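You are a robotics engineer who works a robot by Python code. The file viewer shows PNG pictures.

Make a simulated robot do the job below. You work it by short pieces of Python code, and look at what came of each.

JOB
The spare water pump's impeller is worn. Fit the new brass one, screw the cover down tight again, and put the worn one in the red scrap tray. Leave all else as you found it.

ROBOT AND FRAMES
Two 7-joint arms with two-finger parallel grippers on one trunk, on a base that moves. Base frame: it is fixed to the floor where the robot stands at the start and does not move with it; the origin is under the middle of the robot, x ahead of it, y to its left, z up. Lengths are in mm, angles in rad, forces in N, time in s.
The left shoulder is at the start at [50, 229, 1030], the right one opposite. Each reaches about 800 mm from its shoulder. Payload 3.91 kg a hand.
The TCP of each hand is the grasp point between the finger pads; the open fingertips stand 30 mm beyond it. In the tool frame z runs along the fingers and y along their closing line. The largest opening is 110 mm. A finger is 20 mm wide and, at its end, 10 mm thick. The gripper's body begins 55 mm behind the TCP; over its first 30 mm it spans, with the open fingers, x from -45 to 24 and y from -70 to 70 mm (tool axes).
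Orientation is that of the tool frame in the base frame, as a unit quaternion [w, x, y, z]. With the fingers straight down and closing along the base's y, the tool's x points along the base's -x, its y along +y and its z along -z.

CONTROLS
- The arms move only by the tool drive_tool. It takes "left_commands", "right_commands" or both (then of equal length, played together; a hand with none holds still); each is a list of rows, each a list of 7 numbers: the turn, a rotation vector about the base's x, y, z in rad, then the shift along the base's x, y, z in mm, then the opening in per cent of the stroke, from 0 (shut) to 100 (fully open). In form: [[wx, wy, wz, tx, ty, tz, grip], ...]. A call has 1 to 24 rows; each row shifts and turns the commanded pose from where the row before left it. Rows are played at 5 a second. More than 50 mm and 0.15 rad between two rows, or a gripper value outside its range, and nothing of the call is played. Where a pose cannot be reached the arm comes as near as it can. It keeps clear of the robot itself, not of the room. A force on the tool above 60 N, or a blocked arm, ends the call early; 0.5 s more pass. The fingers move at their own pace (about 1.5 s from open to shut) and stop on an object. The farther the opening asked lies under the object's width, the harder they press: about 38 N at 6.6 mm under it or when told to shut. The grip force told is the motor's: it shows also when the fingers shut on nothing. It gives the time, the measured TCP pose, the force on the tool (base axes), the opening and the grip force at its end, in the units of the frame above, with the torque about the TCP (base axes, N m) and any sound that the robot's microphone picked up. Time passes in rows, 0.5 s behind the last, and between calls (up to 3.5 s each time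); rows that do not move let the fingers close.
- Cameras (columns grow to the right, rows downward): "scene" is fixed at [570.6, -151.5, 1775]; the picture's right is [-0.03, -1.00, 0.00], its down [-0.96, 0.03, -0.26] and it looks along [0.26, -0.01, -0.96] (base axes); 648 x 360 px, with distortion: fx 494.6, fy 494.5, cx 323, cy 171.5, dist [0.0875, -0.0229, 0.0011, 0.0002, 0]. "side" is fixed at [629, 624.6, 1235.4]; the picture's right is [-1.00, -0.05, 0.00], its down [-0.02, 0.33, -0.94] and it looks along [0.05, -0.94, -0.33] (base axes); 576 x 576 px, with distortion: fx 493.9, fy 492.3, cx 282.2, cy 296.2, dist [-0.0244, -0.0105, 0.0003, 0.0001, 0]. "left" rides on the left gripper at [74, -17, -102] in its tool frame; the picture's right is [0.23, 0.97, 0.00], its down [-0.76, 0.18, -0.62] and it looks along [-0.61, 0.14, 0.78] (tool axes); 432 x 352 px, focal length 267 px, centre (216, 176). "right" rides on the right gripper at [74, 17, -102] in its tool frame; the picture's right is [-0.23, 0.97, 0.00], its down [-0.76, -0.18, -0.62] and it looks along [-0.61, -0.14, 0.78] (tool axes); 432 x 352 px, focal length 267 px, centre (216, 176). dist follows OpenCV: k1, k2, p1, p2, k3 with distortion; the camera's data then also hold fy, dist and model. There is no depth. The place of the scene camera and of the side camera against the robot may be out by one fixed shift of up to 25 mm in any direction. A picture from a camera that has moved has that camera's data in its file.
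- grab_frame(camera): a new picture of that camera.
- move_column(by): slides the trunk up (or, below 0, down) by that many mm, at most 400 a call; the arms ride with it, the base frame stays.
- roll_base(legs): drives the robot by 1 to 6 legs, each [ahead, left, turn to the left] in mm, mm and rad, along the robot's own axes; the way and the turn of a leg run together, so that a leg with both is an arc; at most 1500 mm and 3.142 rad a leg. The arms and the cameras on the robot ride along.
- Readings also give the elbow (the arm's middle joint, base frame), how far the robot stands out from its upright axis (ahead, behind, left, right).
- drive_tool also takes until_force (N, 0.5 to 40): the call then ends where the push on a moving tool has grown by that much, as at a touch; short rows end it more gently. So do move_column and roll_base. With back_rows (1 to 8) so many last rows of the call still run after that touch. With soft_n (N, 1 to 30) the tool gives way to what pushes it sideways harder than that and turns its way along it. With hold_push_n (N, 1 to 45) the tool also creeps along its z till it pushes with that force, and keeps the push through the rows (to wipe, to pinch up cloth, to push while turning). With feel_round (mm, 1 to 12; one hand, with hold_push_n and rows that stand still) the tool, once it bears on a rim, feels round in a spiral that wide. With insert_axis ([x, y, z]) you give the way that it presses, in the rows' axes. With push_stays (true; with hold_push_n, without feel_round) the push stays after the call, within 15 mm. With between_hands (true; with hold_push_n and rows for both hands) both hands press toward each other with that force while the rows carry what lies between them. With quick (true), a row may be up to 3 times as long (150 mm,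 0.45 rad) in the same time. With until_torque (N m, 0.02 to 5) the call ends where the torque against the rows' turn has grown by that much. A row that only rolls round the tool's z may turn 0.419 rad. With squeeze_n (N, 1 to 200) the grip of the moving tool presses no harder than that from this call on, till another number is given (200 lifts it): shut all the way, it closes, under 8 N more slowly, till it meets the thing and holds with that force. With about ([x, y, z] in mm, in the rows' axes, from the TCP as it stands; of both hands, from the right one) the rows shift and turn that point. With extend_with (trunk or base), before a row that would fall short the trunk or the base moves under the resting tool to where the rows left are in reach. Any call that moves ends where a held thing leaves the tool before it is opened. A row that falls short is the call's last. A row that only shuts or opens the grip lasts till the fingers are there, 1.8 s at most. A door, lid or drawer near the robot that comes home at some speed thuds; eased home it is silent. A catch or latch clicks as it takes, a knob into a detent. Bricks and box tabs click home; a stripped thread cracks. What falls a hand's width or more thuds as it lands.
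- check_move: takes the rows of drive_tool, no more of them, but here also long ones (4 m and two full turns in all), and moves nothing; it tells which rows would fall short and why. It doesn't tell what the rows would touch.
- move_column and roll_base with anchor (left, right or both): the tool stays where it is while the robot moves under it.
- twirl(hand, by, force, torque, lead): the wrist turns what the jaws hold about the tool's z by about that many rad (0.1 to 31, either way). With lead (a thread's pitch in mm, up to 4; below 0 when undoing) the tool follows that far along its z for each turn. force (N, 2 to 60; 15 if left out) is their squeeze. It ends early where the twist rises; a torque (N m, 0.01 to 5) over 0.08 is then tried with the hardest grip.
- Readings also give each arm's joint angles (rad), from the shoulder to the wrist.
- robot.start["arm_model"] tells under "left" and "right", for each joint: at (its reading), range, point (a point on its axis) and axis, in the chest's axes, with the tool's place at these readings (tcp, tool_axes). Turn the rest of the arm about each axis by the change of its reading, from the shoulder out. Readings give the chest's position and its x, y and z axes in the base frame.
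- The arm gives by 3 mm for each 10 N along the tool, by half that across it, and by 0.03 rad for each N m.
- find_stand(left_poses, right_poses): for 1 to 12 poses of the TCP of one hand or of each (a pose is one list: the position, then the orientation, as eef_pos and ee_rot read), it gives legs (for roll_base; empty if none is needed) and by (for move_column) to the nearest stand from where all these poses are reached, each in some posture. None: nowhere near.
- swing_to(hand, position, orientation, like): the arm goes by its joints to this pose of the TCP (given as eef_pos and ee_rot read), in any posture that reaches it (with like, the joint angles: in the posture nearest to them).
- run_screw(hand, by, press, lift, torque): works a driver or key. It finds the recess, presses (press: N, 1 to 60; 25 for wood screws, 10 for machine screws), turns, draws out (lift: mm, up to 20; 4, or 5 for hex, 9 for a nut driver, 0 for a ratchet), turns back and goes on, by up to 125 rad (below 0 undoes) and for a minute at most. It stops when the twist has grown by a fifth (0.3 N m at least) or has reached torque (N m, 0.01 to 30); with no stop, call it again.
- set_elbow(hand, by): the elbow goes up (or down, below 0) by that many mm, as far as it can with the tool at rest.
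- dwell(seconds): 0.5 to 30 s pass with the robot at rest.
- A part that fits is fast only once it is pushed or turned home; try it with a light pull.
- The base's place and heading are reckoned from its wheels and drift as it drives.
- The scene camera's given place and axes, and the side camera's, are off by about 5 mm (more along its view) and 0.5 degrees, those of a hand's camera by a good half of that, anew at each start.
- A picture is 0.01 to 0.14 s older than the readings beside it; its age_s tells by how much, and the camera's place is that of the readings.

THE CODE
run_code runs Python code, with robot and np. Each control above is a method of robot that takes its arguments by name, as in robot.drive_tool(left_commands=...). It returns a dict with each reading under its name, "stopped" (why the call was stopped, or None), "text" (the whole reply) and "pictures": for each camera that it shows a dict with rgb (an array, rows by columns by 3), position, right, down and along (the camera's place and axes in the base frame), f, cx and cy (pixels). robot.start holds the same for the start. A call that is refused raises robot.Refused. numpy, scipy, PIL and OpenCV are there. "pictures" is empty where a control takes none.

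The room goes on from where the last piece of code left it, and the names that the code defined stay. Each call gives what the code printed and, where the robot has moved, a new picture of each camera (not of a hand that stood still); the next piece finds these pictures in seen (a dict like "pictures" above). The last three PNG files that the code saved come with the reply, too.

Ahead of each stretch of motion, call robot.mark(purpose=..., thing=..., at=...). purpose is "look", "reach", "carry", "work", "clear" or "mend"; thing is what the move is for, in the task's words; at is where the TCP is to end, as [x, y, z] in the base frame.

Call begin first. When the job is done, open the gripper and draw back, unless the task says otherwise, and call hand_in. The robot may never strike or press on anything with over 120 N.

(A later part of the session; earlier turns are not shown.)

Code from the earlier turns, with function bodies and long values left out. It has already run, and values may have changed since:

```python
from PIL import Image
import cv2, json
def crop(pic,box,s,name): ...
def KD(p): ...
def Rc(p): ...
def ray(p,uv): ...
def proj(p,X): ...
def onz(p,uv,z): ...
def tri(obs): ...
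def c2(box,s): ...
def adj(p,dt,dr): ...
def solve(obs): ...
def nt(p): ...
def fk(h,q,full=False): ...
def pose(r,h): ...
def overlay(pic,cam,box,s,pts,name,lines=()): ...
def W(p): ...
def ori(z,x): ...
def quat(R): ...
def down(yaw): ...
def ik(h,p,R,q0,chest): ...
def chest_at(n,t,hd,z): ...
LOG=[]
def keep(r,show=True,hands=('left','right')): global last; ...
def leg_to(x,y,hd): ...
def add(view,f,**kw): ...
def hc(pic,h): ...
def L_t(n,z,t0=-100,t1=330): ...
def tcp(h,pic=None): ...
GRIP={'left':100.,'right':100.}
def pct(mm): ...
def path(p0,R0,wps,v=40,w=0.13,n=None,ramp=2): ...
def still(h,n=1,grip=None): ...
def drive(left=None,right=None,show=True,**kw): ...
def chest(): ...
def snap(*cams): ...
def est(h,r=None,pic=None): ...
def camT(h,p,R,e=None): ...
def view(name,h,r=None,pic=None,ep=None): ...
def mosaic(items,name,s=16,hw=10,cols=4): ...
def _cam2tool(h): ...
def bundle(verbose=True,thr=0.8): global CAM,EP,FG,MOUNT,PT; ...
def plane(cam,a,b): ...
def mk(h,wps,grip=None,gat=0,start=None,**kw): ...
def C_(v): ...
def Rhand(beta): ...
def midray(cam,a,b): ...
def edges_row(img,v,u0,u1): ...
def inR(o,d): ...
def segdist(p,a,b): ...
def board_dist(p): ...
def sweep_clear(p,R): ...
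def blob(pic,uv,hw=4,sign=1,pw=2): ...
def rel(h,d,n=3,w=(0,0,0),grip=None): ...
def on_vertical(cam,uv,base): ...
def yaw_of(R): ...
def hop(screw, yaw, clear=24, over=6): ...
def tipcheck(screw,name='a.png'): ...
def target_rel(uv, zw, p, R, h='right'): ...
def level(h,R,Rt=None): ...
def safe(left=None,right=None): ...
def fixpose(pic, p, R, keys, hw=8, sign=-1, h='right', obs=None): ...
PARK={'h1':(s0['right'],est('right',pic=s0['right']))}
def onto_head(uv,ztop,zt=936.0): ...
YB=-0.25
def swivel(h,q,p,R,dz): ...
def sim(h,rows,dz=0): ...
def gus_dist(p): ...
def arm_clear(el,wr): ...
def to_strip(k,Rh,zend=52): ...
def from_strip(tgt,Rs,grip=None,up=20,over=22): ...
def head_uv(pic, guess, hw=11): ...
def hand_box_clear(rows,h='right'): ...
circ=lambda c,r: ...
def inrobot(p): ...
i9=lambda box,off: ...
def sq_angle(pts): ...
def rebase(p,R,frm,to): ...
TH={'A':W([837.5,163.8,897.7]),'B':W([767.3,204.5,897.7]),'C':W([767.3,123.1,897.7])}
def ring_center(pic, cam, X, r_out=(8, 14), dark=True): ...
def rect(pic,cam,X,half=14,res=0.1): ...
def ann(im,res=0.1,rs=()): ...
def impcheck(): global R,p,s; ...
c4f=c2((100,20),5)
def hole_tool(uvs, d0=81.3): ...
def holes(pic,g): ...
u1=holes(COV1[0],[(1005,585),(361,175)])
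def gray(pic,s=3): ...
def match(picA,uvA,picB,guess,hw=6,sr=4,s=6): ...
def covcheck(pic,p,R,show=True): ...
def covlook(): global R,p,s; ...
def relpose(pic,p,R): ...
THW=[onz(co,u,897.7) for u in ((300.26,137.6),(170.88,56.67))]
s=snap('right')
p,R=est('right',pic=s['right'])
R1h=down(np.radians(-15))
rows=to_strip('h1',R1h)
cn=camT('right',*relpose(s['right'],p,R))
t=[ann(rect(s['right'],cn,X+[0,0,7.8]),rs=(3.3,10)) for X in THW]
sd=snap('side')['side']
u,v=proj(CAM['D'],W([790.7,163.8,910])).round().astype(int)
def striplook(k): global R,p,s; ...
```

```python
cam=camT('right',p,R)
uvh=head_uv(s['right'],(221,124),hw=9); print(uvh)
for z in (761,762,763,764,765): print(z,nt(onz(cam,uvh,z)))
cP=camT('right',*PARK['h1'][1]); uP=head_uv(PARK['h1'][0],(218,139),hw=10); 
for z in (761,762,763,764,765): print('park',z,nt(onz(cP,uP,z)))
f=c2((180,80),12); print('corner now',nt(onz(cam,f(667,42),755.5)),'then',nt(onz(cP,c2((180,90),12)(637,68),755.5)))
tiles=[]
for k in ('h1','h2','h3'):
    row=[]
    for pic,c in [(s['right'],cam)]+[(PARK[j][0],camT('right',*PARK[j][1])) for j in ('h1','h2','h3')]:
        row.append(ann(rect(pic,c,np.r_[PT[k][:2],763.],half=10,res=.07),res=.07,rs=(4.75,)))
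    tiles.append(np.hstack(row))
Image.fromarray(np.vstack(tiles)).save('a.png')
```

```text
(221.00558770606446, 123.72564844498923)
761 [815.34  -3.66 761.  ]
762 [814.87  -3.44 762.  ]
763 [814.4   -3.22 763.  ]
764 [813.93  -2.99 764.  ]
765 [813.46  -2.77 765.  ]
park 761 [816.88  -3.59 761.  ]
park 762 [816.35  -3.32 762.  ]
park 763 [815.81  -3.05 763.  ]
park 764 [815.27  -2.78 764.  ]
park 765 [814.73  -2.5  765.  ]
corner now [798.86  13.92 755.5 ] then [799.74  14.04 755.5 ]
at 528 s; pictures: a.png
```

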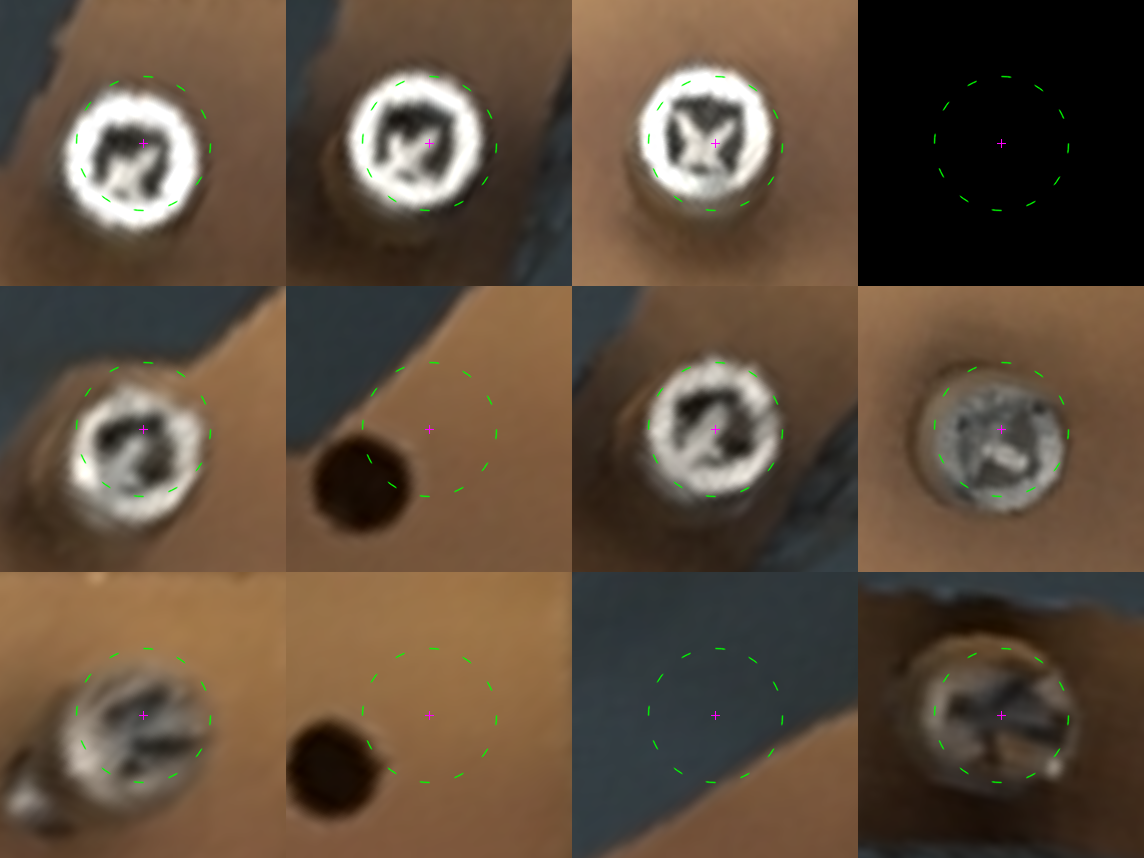

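```python
d=onto_head(uvh,762.8,zt=787.8)
drive(right=rel('right',d*[1,1,0]+[0,0,-7],n=2)+rel('right',[0,0,d[2]+7],n=3))
s=snap('right'); p,R=est('right',pic=s['right']); cam=camT('right',p,R); print(nt(p))
uvh=head_uv(s['right'],(218,143),hw=10); print(uvh,R.T@(onz(cam,uvh,762.8)-p))
crop(s['right'],(180,100,260,180),12,'a.png')
```

```text
move [ -0.03   2.34 -17.89]
t 529.7 stopped: None
  right nt [814.68  -3.42 788.4 ] z [-0.0, 0.004, -1.0] x [-0.966, 0.259, 0.001] F [-0.3, 0.2, 0.3] T [0.0, 0.05, 0.01] open 19.5 0.0 elb [ 577. -172. 1066.] q [ 1.19  0.66 -1.57  1.38 -1.82  1.28 -2.2 ]
  | right joints allow a turn about the tool's z of: [5.76, -0.698] | stops so far: 1
[814.32  -3.51 788.45]
(217.87288629162904, 139.04174103622782) [ 0.65 -0.11 25.65]
at 530 s; pictures: scene, right, side, a.png
```

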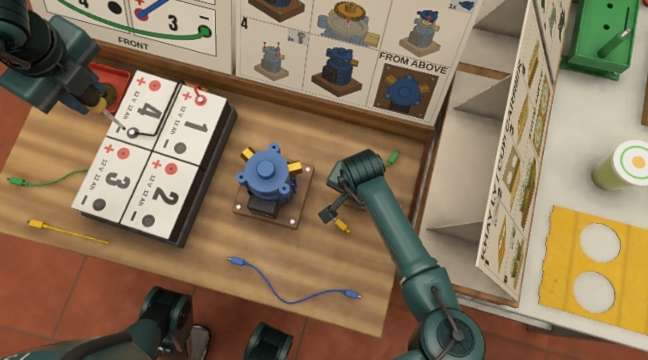

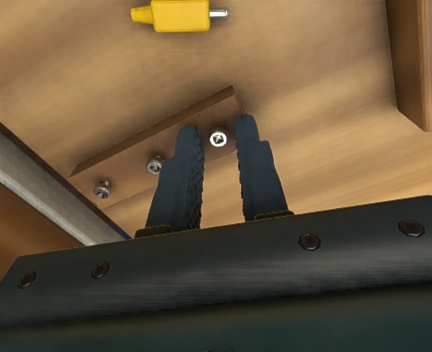

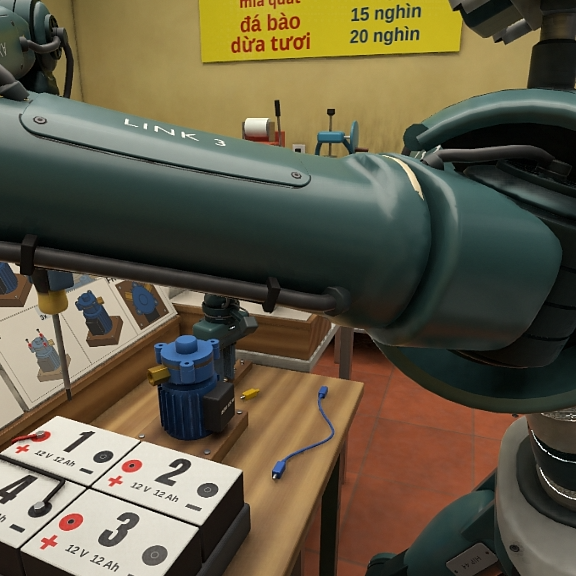

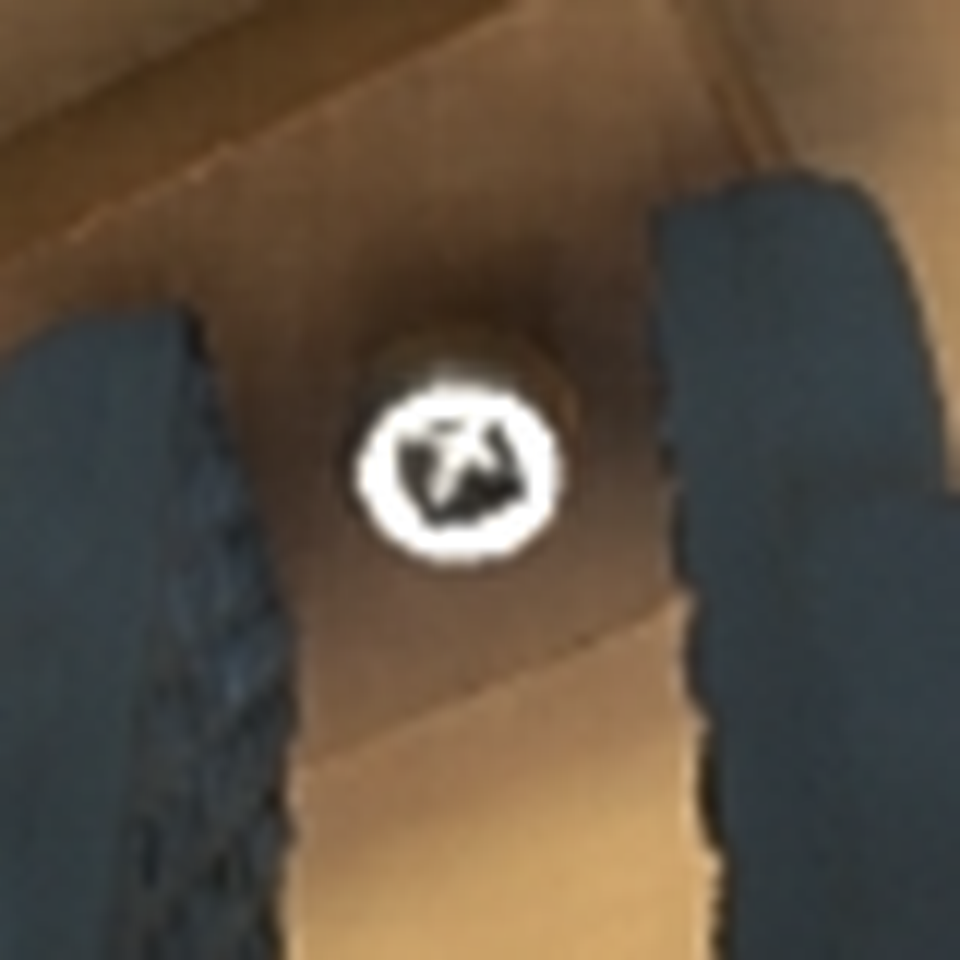

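```python
drive(right=rel('right',[0,0,-1.0],n=1)+still('right',1,0))
s=snap('right'); p,R=est('right',pic=s['right']); cam=camT('right',p,R); print(nt(p))
uvh=head_uv(s['right'],(218,141),hw=10); print(uvh,R.T@(onz(cam,uvh,762.8)-p))
crop(s['right'],(180,100,260,180),12,'a.png')
for r in LOG:
    if 'twirl' in r['text'] or 'rolled' in r['text']:
        print(r['clock'],nt(r['right_eef_pos']).round(1),r['right_opening'],r['right_finger_force'],round(np.degrees(yaw_of(pose(r,'right')[1]))),[l for l in r['text'].split('\n') if 'roll' in l or 'twirl' in l])
```

```text
t 530.3 stopped: None
  right nt [815.92  -2.   787.3 ] z [-0.0, 0.004, -1.0] x [-0.966, 0.259, 0.001] F [-0.2, -0.5, 2.4] T [0.0, 0.04, -0.01] open 9.6 37.9 elb [ 581. -168. 1068.] q [ 1.19  0.66 -1.57  1.38 -1.83  1.28 -2.2 ]
  | right joints allow a turn about the tool's z of: [5.76, -0.698] | stops so far: 1
[815.41  -2.75 788.05]
(217.9826210774016, 140.5594934209455) [-0.06 -0.21 25.24]
282.9 [766.9 123.2 938.6] 17.6 0.0 31 ['fingers rolled: -17.279']
298.8 [767.3 123.  941.6] 9.8 17.3 31 ['fingers rolled: -3.142']
363.1 [768.2 204.5 942.6] 10.0 18.2 35 ['fingers rolled: -14.486']
439.1 [838.1 165.  941. ] 17.4 0.1 26 ['fingers rolled: -17.453']
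454.6 [837.5 163.  943.1] 9.4 17.9 26 ['fingers rolled: -3.142']
at 530 s; pictures: scene, right, side, a.png
```

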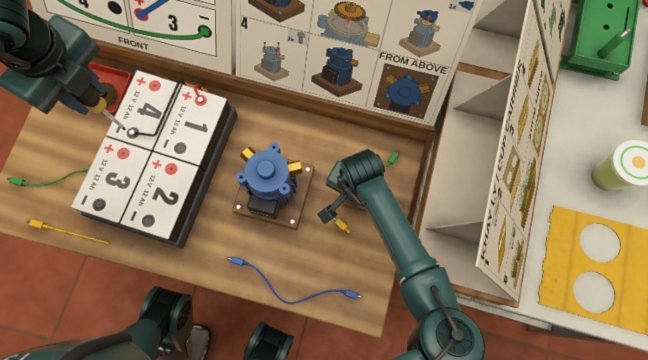

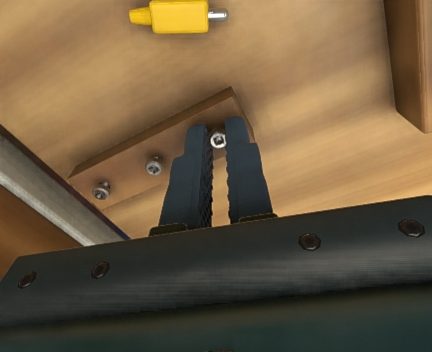

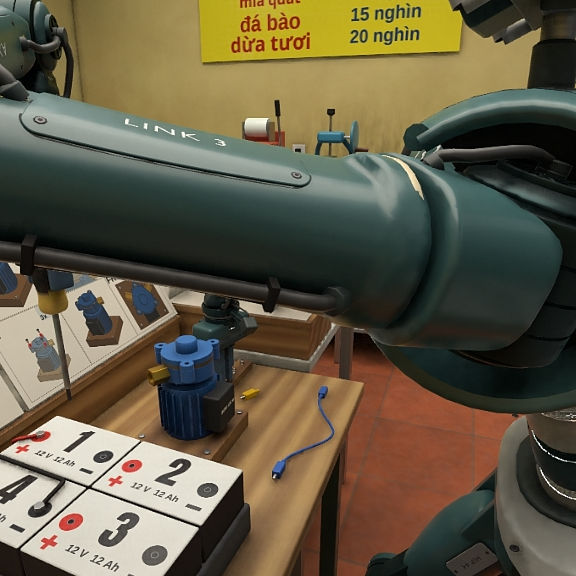

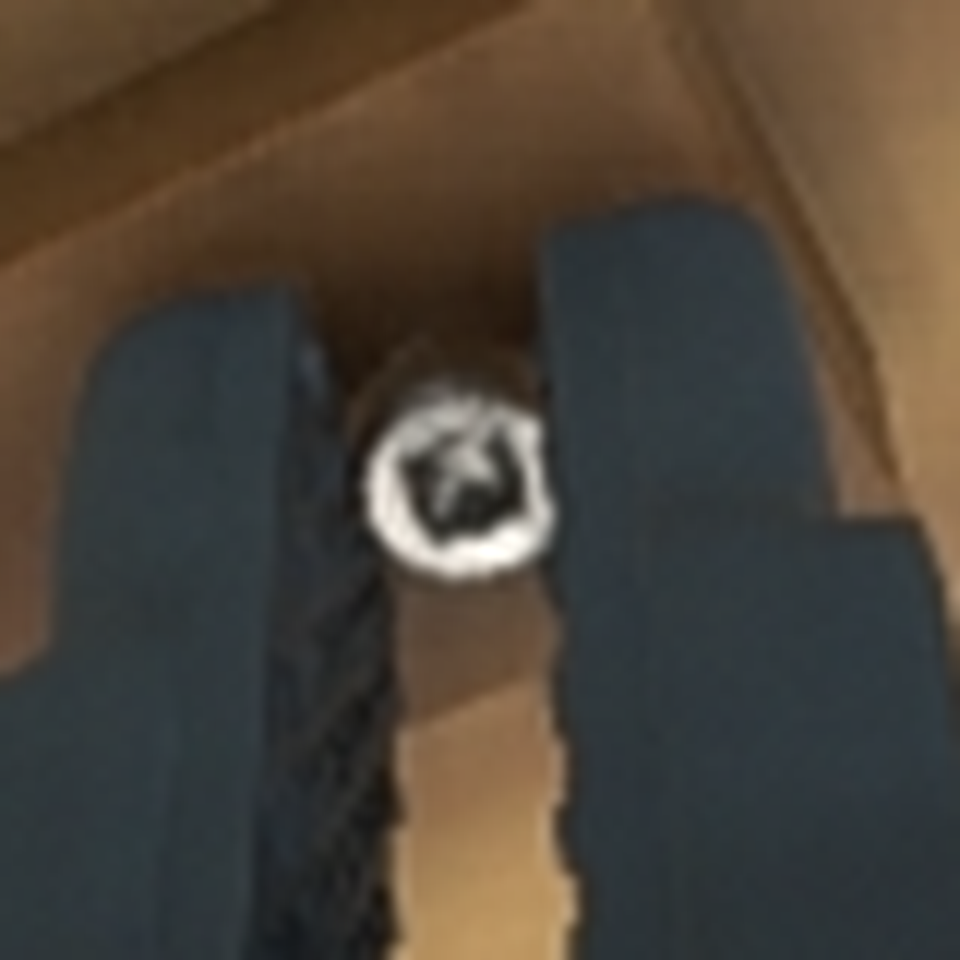

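```python
HO={k:v+[0,0,7.7] for k,v in TH.items()}
tgt=W([837.3,164.0,950.0])
robot.mark(purpose='carry',thing='first cover screw into the far hole',at=[float(x) for x in W([837.3,164.0,938])])
rows=from_strip(tgt,R1h,over=20)
print(len(rows),safe(right=rows),sim('right',rows),hand_box_clear(rows))
drive(right=rows)
def holelook(k):
    global s,p,R,cam
    s=snap('right','side'); p,R=est('right',pic=s['right']); cam=camT('right',p,R); print(nt(p),np.degrees(yaw_of(R)),nt(R[:,2]*1000)[:2])
    crop(s['right'],(185,100,255,160),15,'a.png')
    u,v=proj(CAM['D'],HO[k]+[0,0,6]).round().astype(int); crop(s['side'],(u-16,v-16,u+16,v+16),24,'b.png')
holelook('A')
```

```text
12 True min clearance to board 29, ik err 0.0, elbow [ 650.  -71. 1134.] q [ 1.46  0.3  -1.49  1.35 -1.68  1.6  -1.92] 72.61147125697694
t 533.1 stopped: None
  right nt [836.15 163.95 949.8 ] z [0.0, -0.006, -1.0] x [-0.966, 0.257, -0.002] F [0.3, 0.0, -0.1] T [0.0, -0.03, -0.01] open 9.5 38.2 elb [ 651.  -72. 1135.] q [ 1.48  0.3  -1.5   1.36 -1.67  1.59 -1.9 ]
  | right joints allow a turn about the tool's z of: [4.887, -1.047] | stops so far: 1
[835.78 164.57 949.94] -15.020969026053386 [ 0.3 -5.4]
at 533 s; pictures: scene, right, side, a.png, b.png
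```

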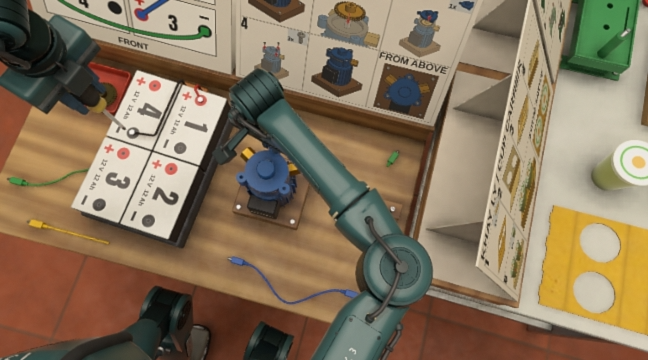

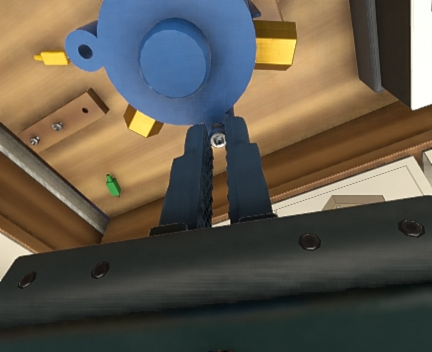

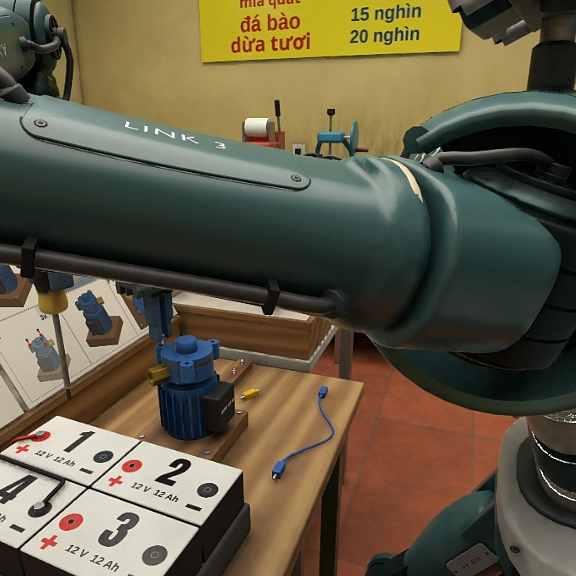

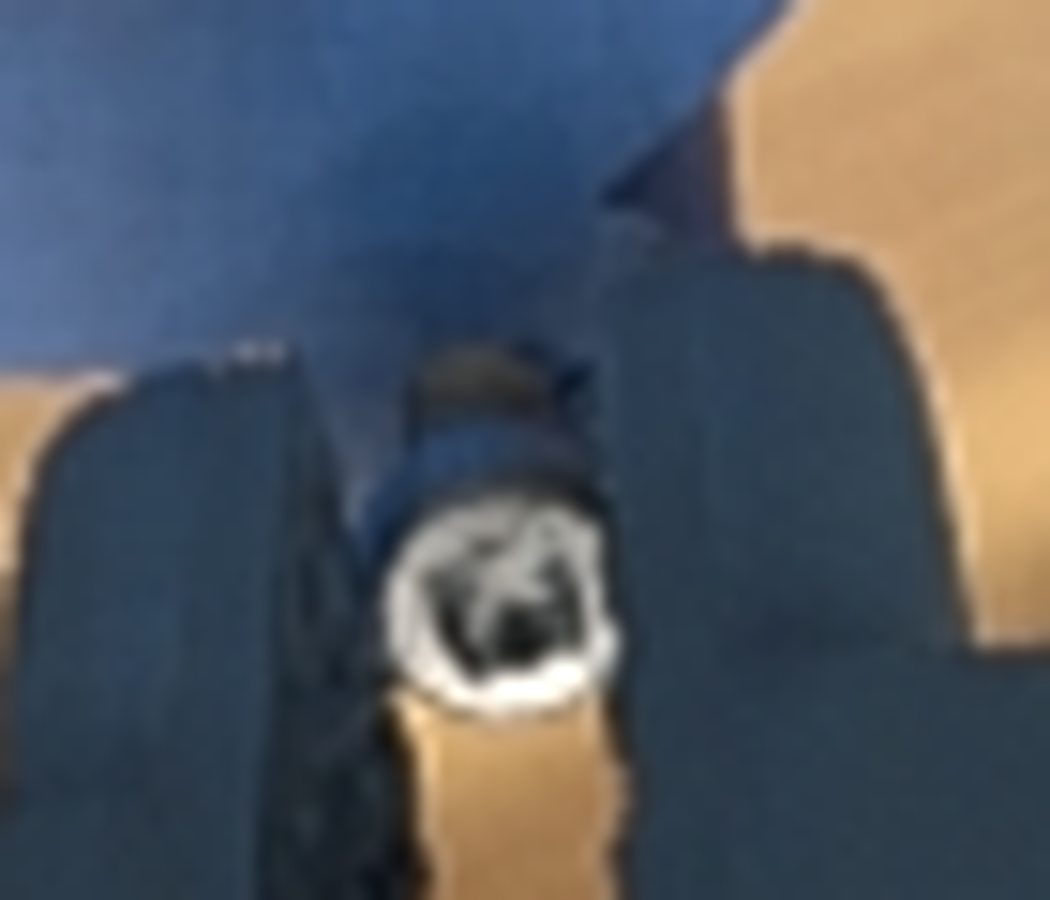

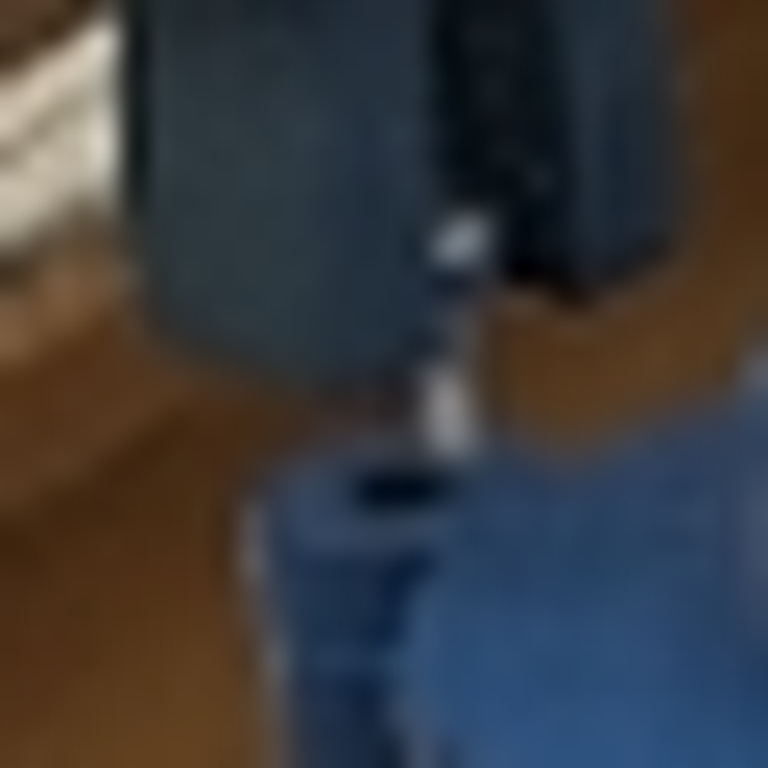

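```python
cT_=camT('right',np.zeros(3),np.eye(3)); fA=c2((185,100),15)
print('pred head/tip',proj(cT_,[[0,YB,25],[0,YB,41]]))
print('head',onz(cT_,fA(503,607),25),'tip',onz(cT_,(216.6,126.1),41))
uC=blob(s['right'],proj(cam,HO['C']),hw=10,sign=-1); print('C',uC,nt(onz(cam,uC,905.4)))
def circ(c,r_,Rm=np.eye(3),n=25): return [c+Rm@[r_*np.cos(a),r_*np.sin(a),0] for a in np.linspace(0,2*np.pi,n)]
im=rect(s['right'],cam,W([790.7,163.8,905.4]),half=62,res=.125); 
for k in 'ABC':
    x=nt(HO[k]); c=(int((163.8-x[1])/.125+im.shape[0]//2),int((790.7-x[0])/.125+im.shape[0]//2))
    for r_ in (3.5,10):
        for a in range(0,360,30): cv2.ellipse(im,c,(int(r_/.125),)*2,0,a,a+8,(0,255,0),1,cv2.LINE_AA)
c=(im.shape[0]//2,)*2
for a in range(0,360,10): cv2.ellipse(im,c,(int(41/.125),)*2,0,a,a+3,(0,255,0),1,cv2.LINE_AA)
Image.fromarray(im).save('a.png')
g_=s['right']['rgb'].astype(float); g2=np.clip((g_/255)**.55*300-20,0,255).astype(np.uint8)
overlay({'rgb':g2},cam,(200,112,236,152),26,[HO['A']],'b.png',[circ(HO['A'],3.5),circ(p+R@[0,YB,41],2.5,R)])
```

```text
pred head/tip [[217.89 140.71]
 [217.79 126.66]]
head [ 0.44 -0.07 25.  ] tip [ 0.52 -0.86 41.  ]
C (np.float64(84.74600870827287), np.float64(51.21737457813839)) [767.65 123.04 905.4 ]
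at 533 s; pictures: a.png, b.png
```

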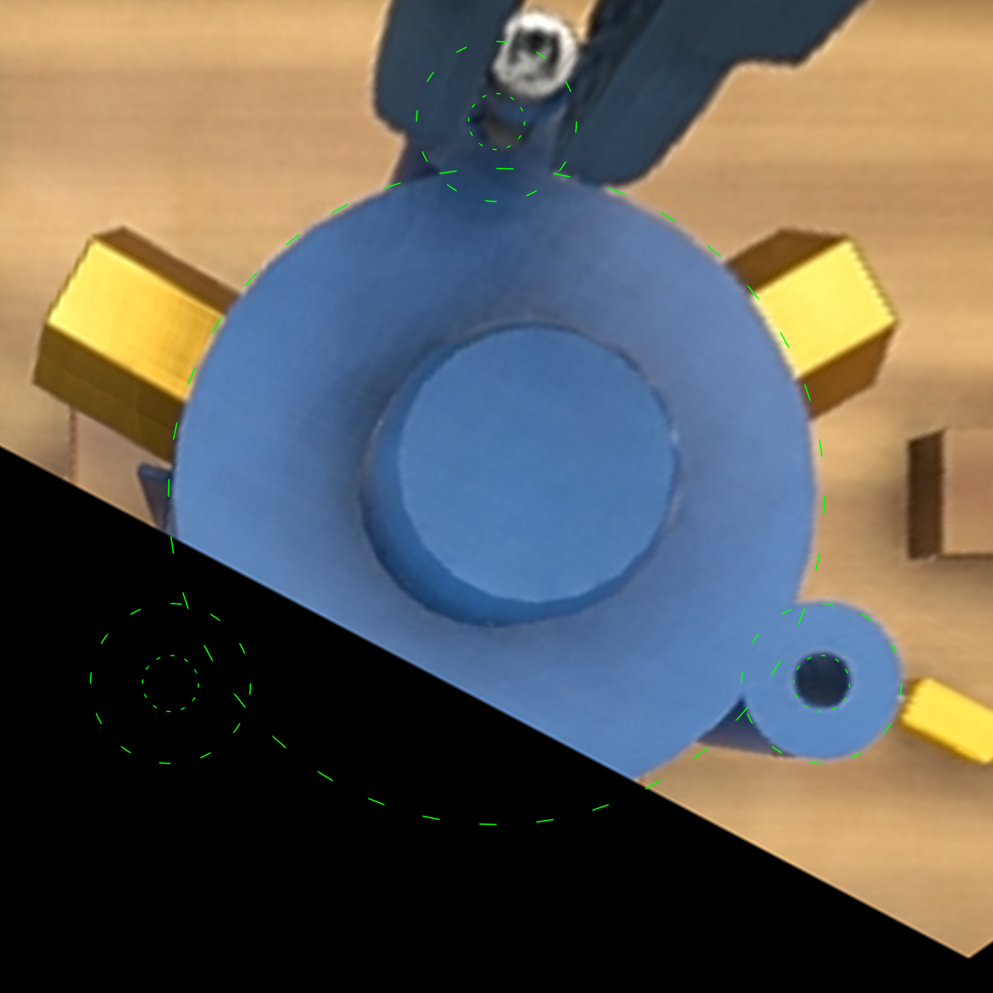

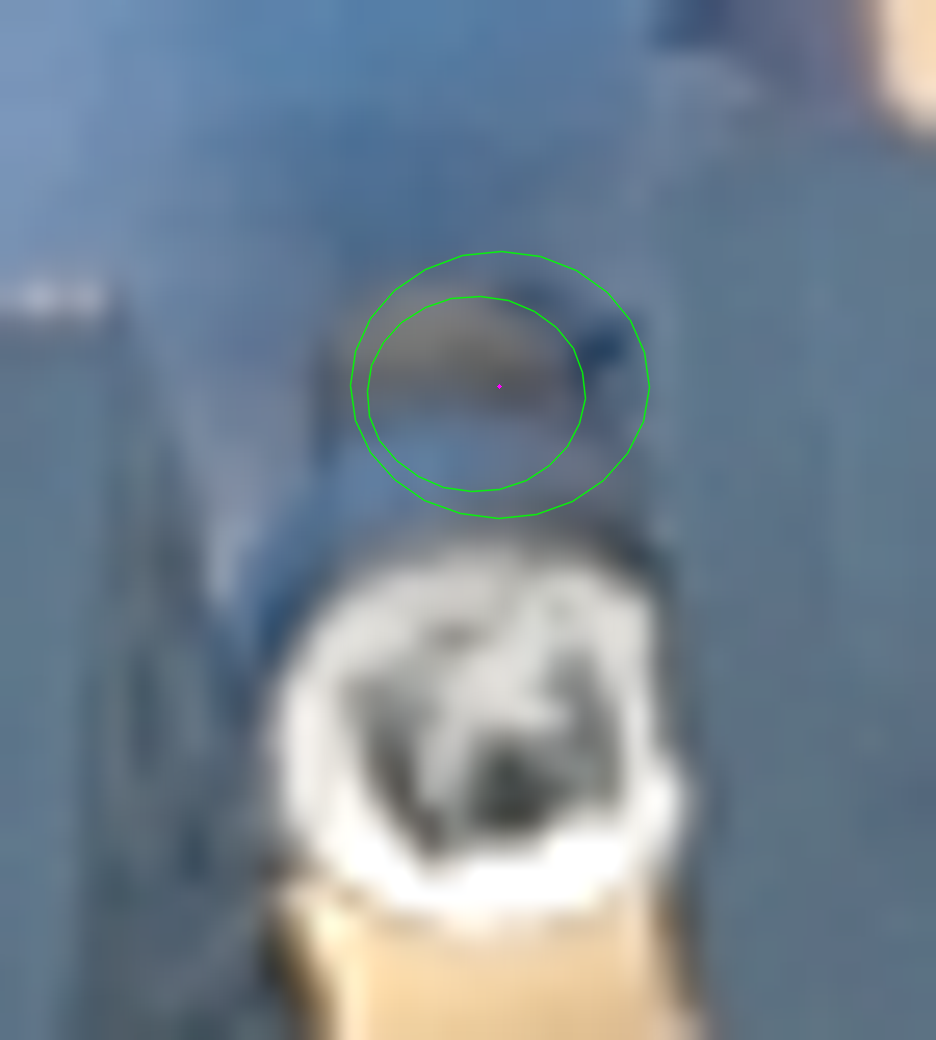

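```python
ST=np.array([0.5,-0.8,41.])
def hole_off(k,ref='C',off=(0.2,0.4)):
    uC=blob(s['right'],proj(cam,HO[ref]),hw=10,sign=-1); dd=onz(cam,uC,905.4)-HO[ref]
    aim=HO[k]+dd-W([off[0]/2,off[1]/2,0]); tip=p+R@ST
    print('ref hole off',nt(dd),'tip - aim',nt(tip-aim))
    g_=s['right']['rgb'].astype(float); g2=np.clip((g_/255)**.55*300-20,0,255).astype(np.uint8)
    overlay({'rgb':g2},cam,(200,112,236,152),26,[aim],'a.png',[circ(HO[k]+dd,3.5),circ(tip,2.5,R)])
    return aim-tip
drive(right=rel('right',W([2.5,-0.1,-2.0]),n=2))
holelook('A'); d=hole_off('A')
```

```text
t 533.8 stopped: None
  right nt [839.13 163.08 948.1 ] z [0.0, -0.006, -1.0] x [-0.966, 0.257, -0.002] F [-1.3, -0.3, 0.5] T [0.02, 0.01, -0.04] open 9.5 38.2 elb [ 652.  -67. 1136.] q [ 1.48  0.3  -1.5   1.34 -1.67  1.59 -1.92]
  | right joints allow a turn about the tool's z of: [4.887, -1.047] | stops so far: 1
[839.51 163.64 948.19] -15.055545511861661 [-0.46 -5.28]
ref hole off [-0.16  0.37 -0.  ] tip - aim [ 1.56 -1.2   1.8 ]
at 534 s; pictures: scene, right, side, b.png, a.png
```

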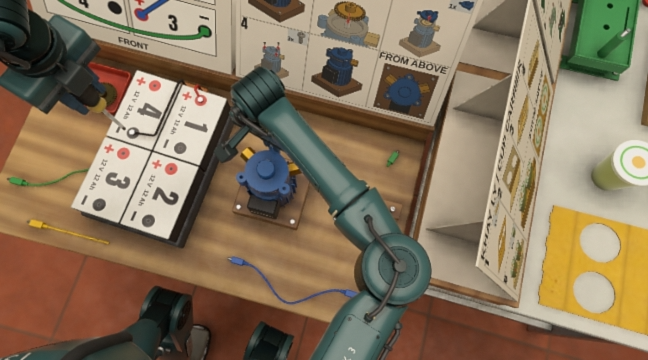

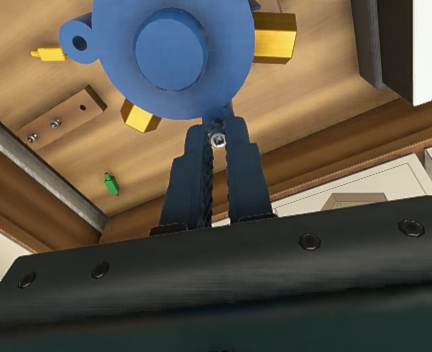

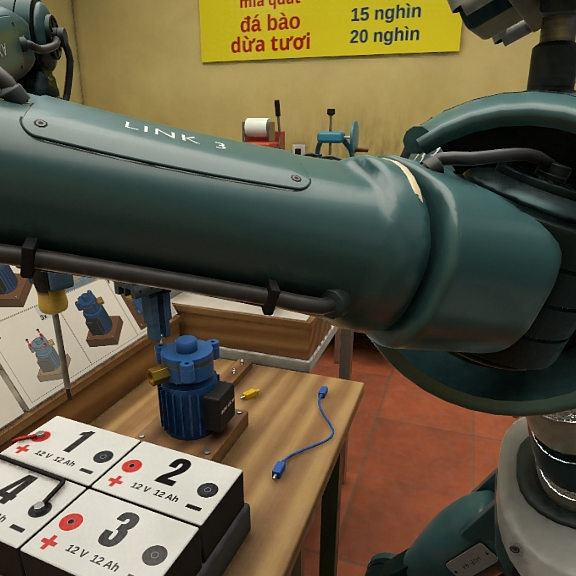

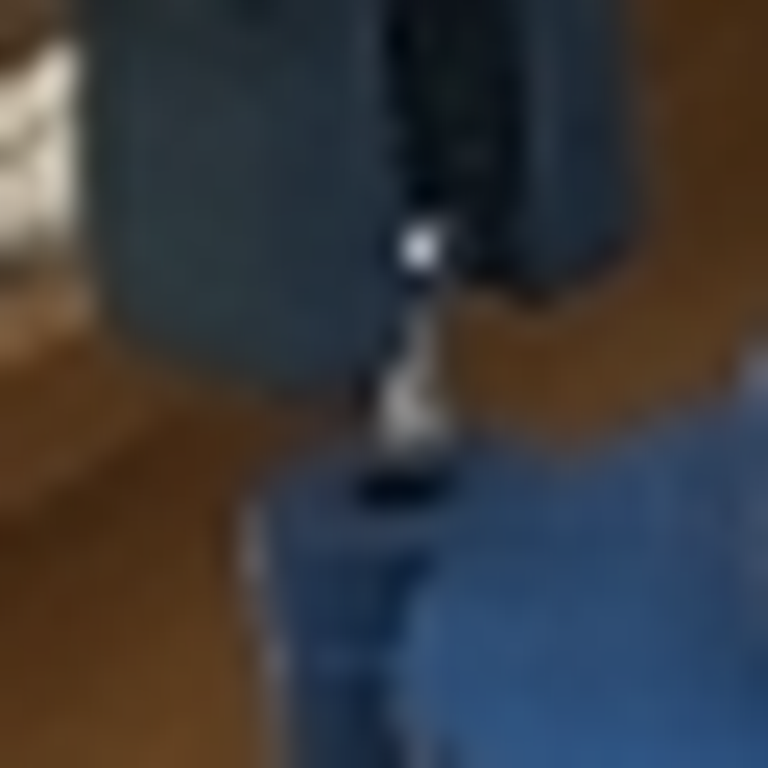

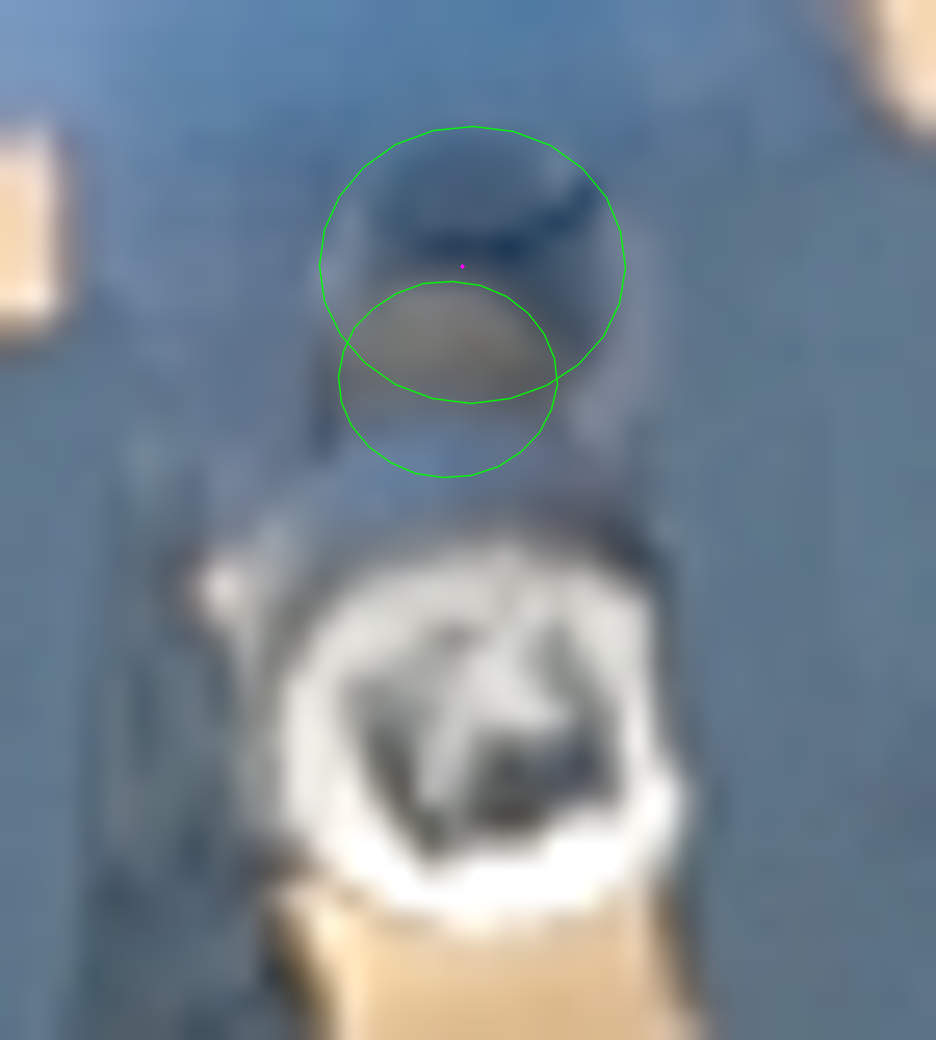

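```python
drive(right=rel('right',W([-1.2,0.9,-0.7]),n=2))
holelook('A'); d=hole_off('A')
```

```text
t 534.3 stopped: None
  right nt [836.44 164.35 947.  ] z [0.0, -0.006, -1.0] x [-0.966, 0.257, -0.002] F [0.1, -0.1, 0.2] T [0.04, -0.01, 0.02] open 9.5 38.2 elb [ 653.  -70. 1136.] q [ 1.47  0.3  -1.51  1.34 -1.67  1.59 -1.91]
  | right joints allow a turn about the tool's z of: [4.887, -1.047] | stops so far: 1
[836.8  164.94 946.75] -15.032370088593044 [-1.29 -5.42]
ref hole off [-1.56  0.77 -0.  ] tip - aim [ 0.22 -0.3   0.35]
at 534 s; pictures: scene, side, b.png, a.png
```

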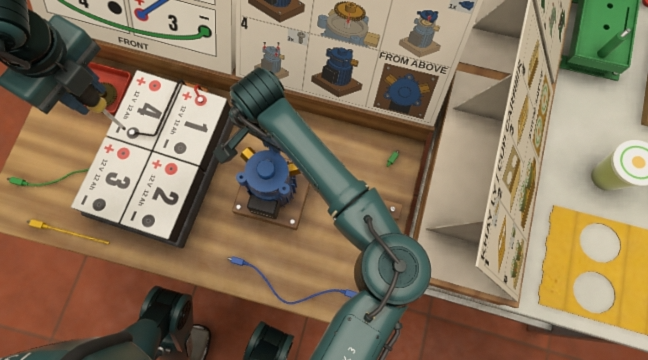

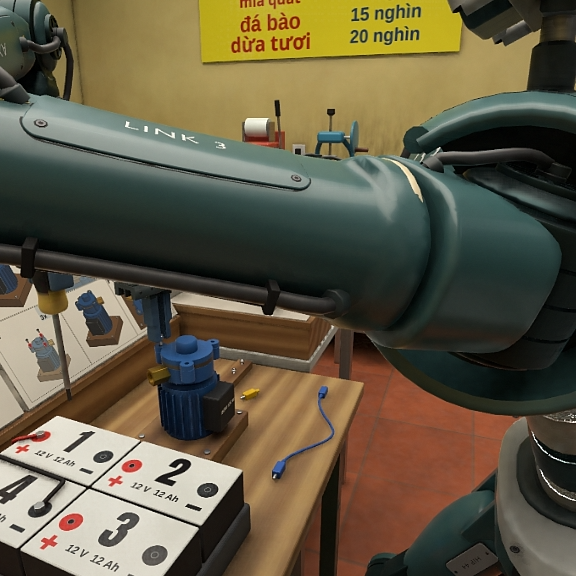

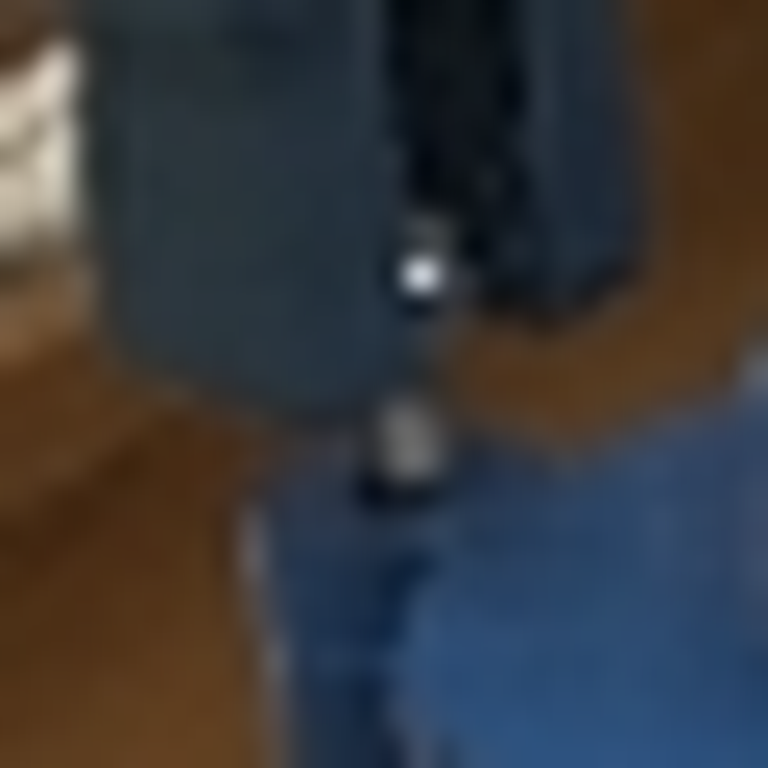

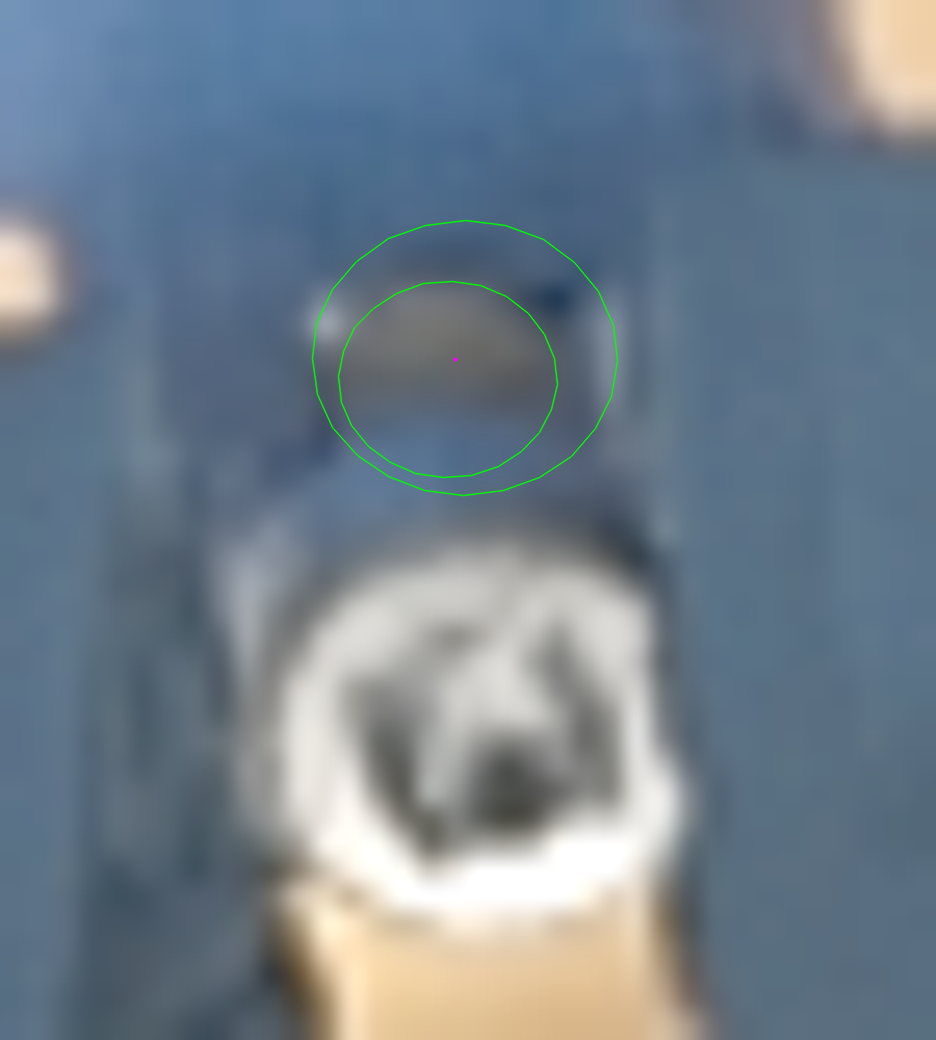

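```python
robot.mark(purpose='work',thing='start the first cover screw in its thread',at=[float(x) for x in W([837.5,164.2,938])])
drive(right=rel('right',[0,0,-9.0],n=6),until_force=3)
holelook('A'); d=hole_off('A')
```

```text
t 535.8 stopped: None
  right nt [838.   164.41 939.2 ] z [0.0, -0.006, -1.0] x [-0.965, 0.261, -0.002] F [-1.2, -2.1, 0.9] T [0.0, 0.03, -0.04] open 9.5 37.3 elb [ 652.  -73. 1132.] q [ 1.46  0.3  -1.51  1.34 -1.68  1.57 -1.91]
  | right joints allow a turn about the tool's z of: [4.887, -1.047] | stops so far: 1
[838.09 164.12 939.09] -15.131413900948338 [ 0.74 -4.98]
ref hole off [-0.92  0.57 -0.  ] tip - aim [ 0.94 -0.9  -7.31]
at 536 s; pictures: scene, right, side, b.png, a.png
```

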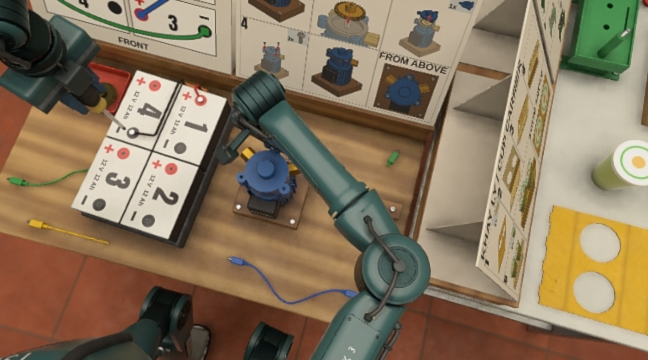

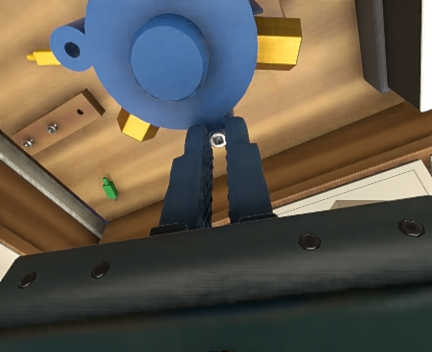

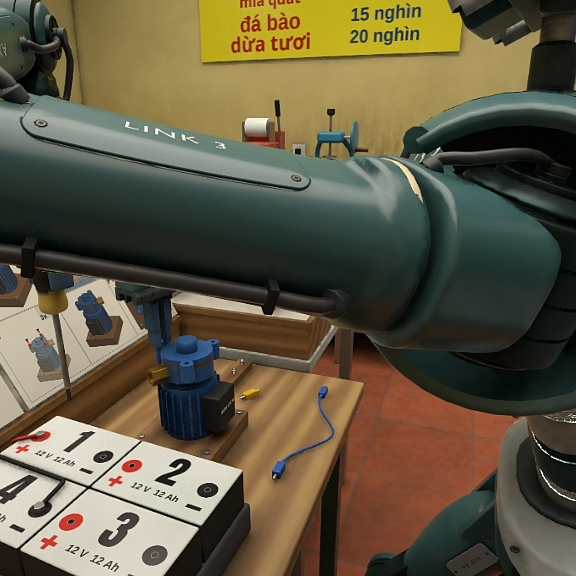

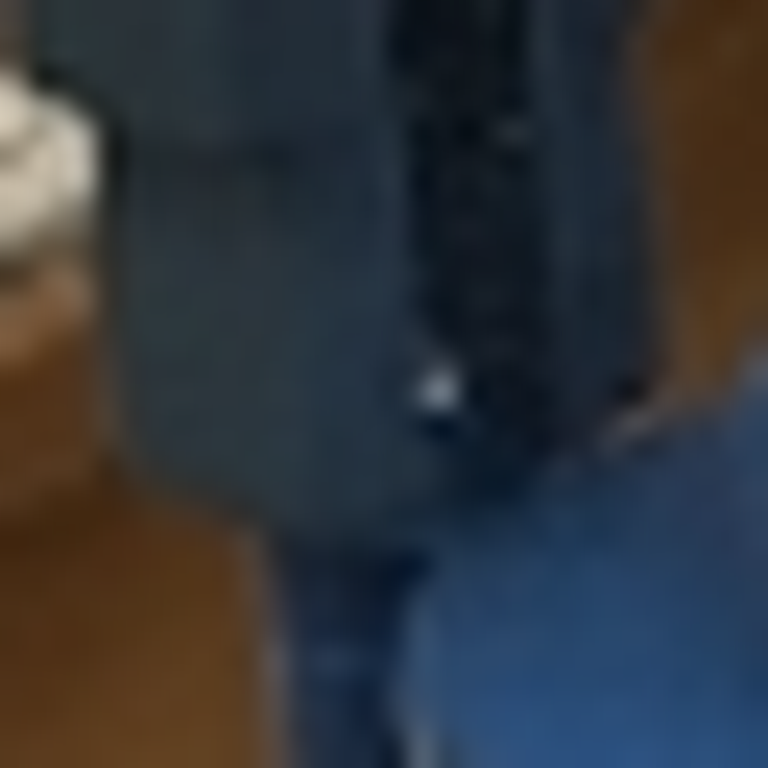

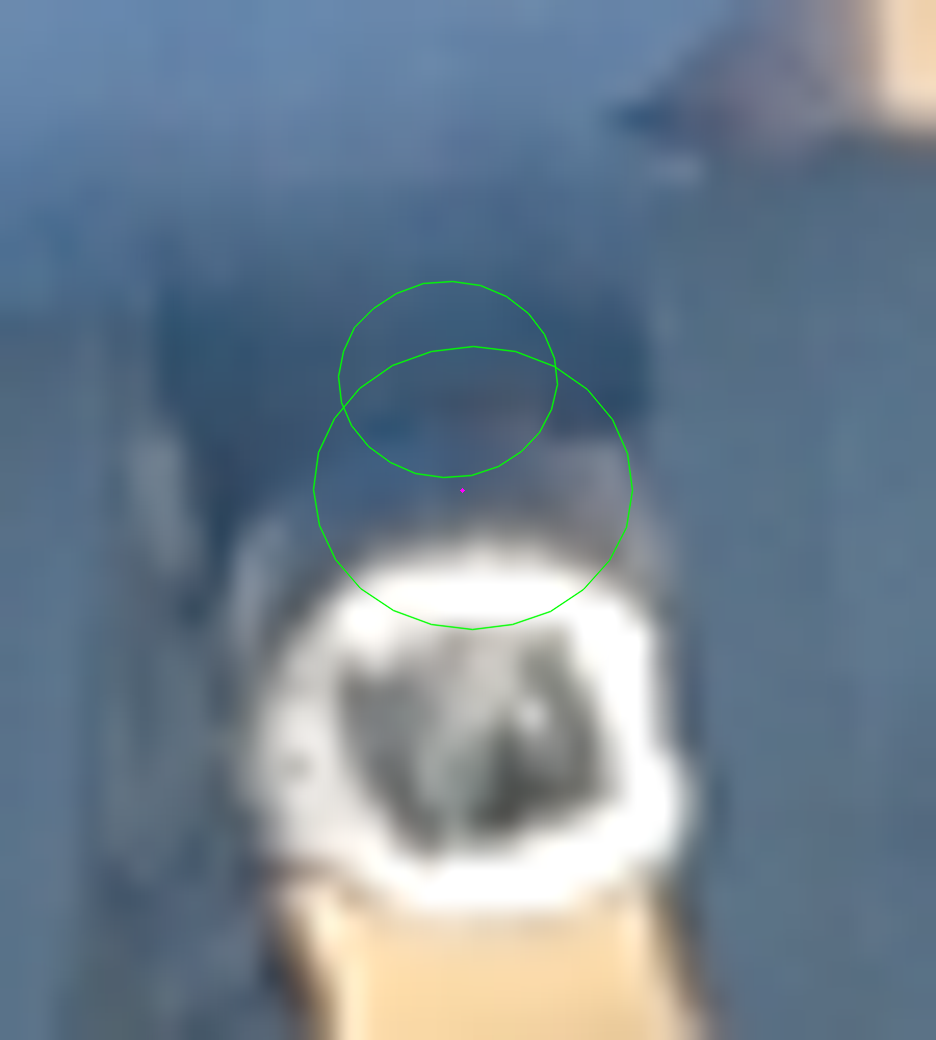

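```python
drive(right=rel('right',W([-0.6,-0.2,-1.0]),n=1))
r=keep(robot.twirl(hand='right',by=10.4,force=15,lead=0.8),hands=('right',))
GRIP['right']=pct(r['right_opening'])
holelook('A')
```

```text
t 536.1 stopped: None
  right nt [838.   164.41 939.2 ] z [0.0, -0.006, -1.0] x [-0.965, 0.261, -0.002] F [-0.4, -1.8, 1.5] T [0.01, -0.05, -0.02] open 9.5 37.9 elb [ 652.  -73. 1132.] q [ 1.46  0.3  -1.51  1.34 -1.68  1.57 -1.91]
  | right joints allow a turn about the tool's z of: [4.887, -1.047] | stops so far: 1
t 562.8 stopped: None
  right nt [836.72 164.13 936.9 ] z [0.004, -0.002, -1.0] x [0.318, -0.948, 0.003] F [-0.4, 0.2, -0.8] T [-0.01, -0.01, -0.03] open 17.7 0.0 elb [ 650.  -66. 1107.] q [ 1.36  0.29 -1.37  1.35 -1.8   1.66  2.2 ]
  | stops so far: 1 | fingers rolled: 10.402 | strokes: 4
[836.99 164.27 937.02] 108.52967546974963 [ 3.69 -3.48]
at 563 s; pictures: scene, right, side, a.png, b.png
```

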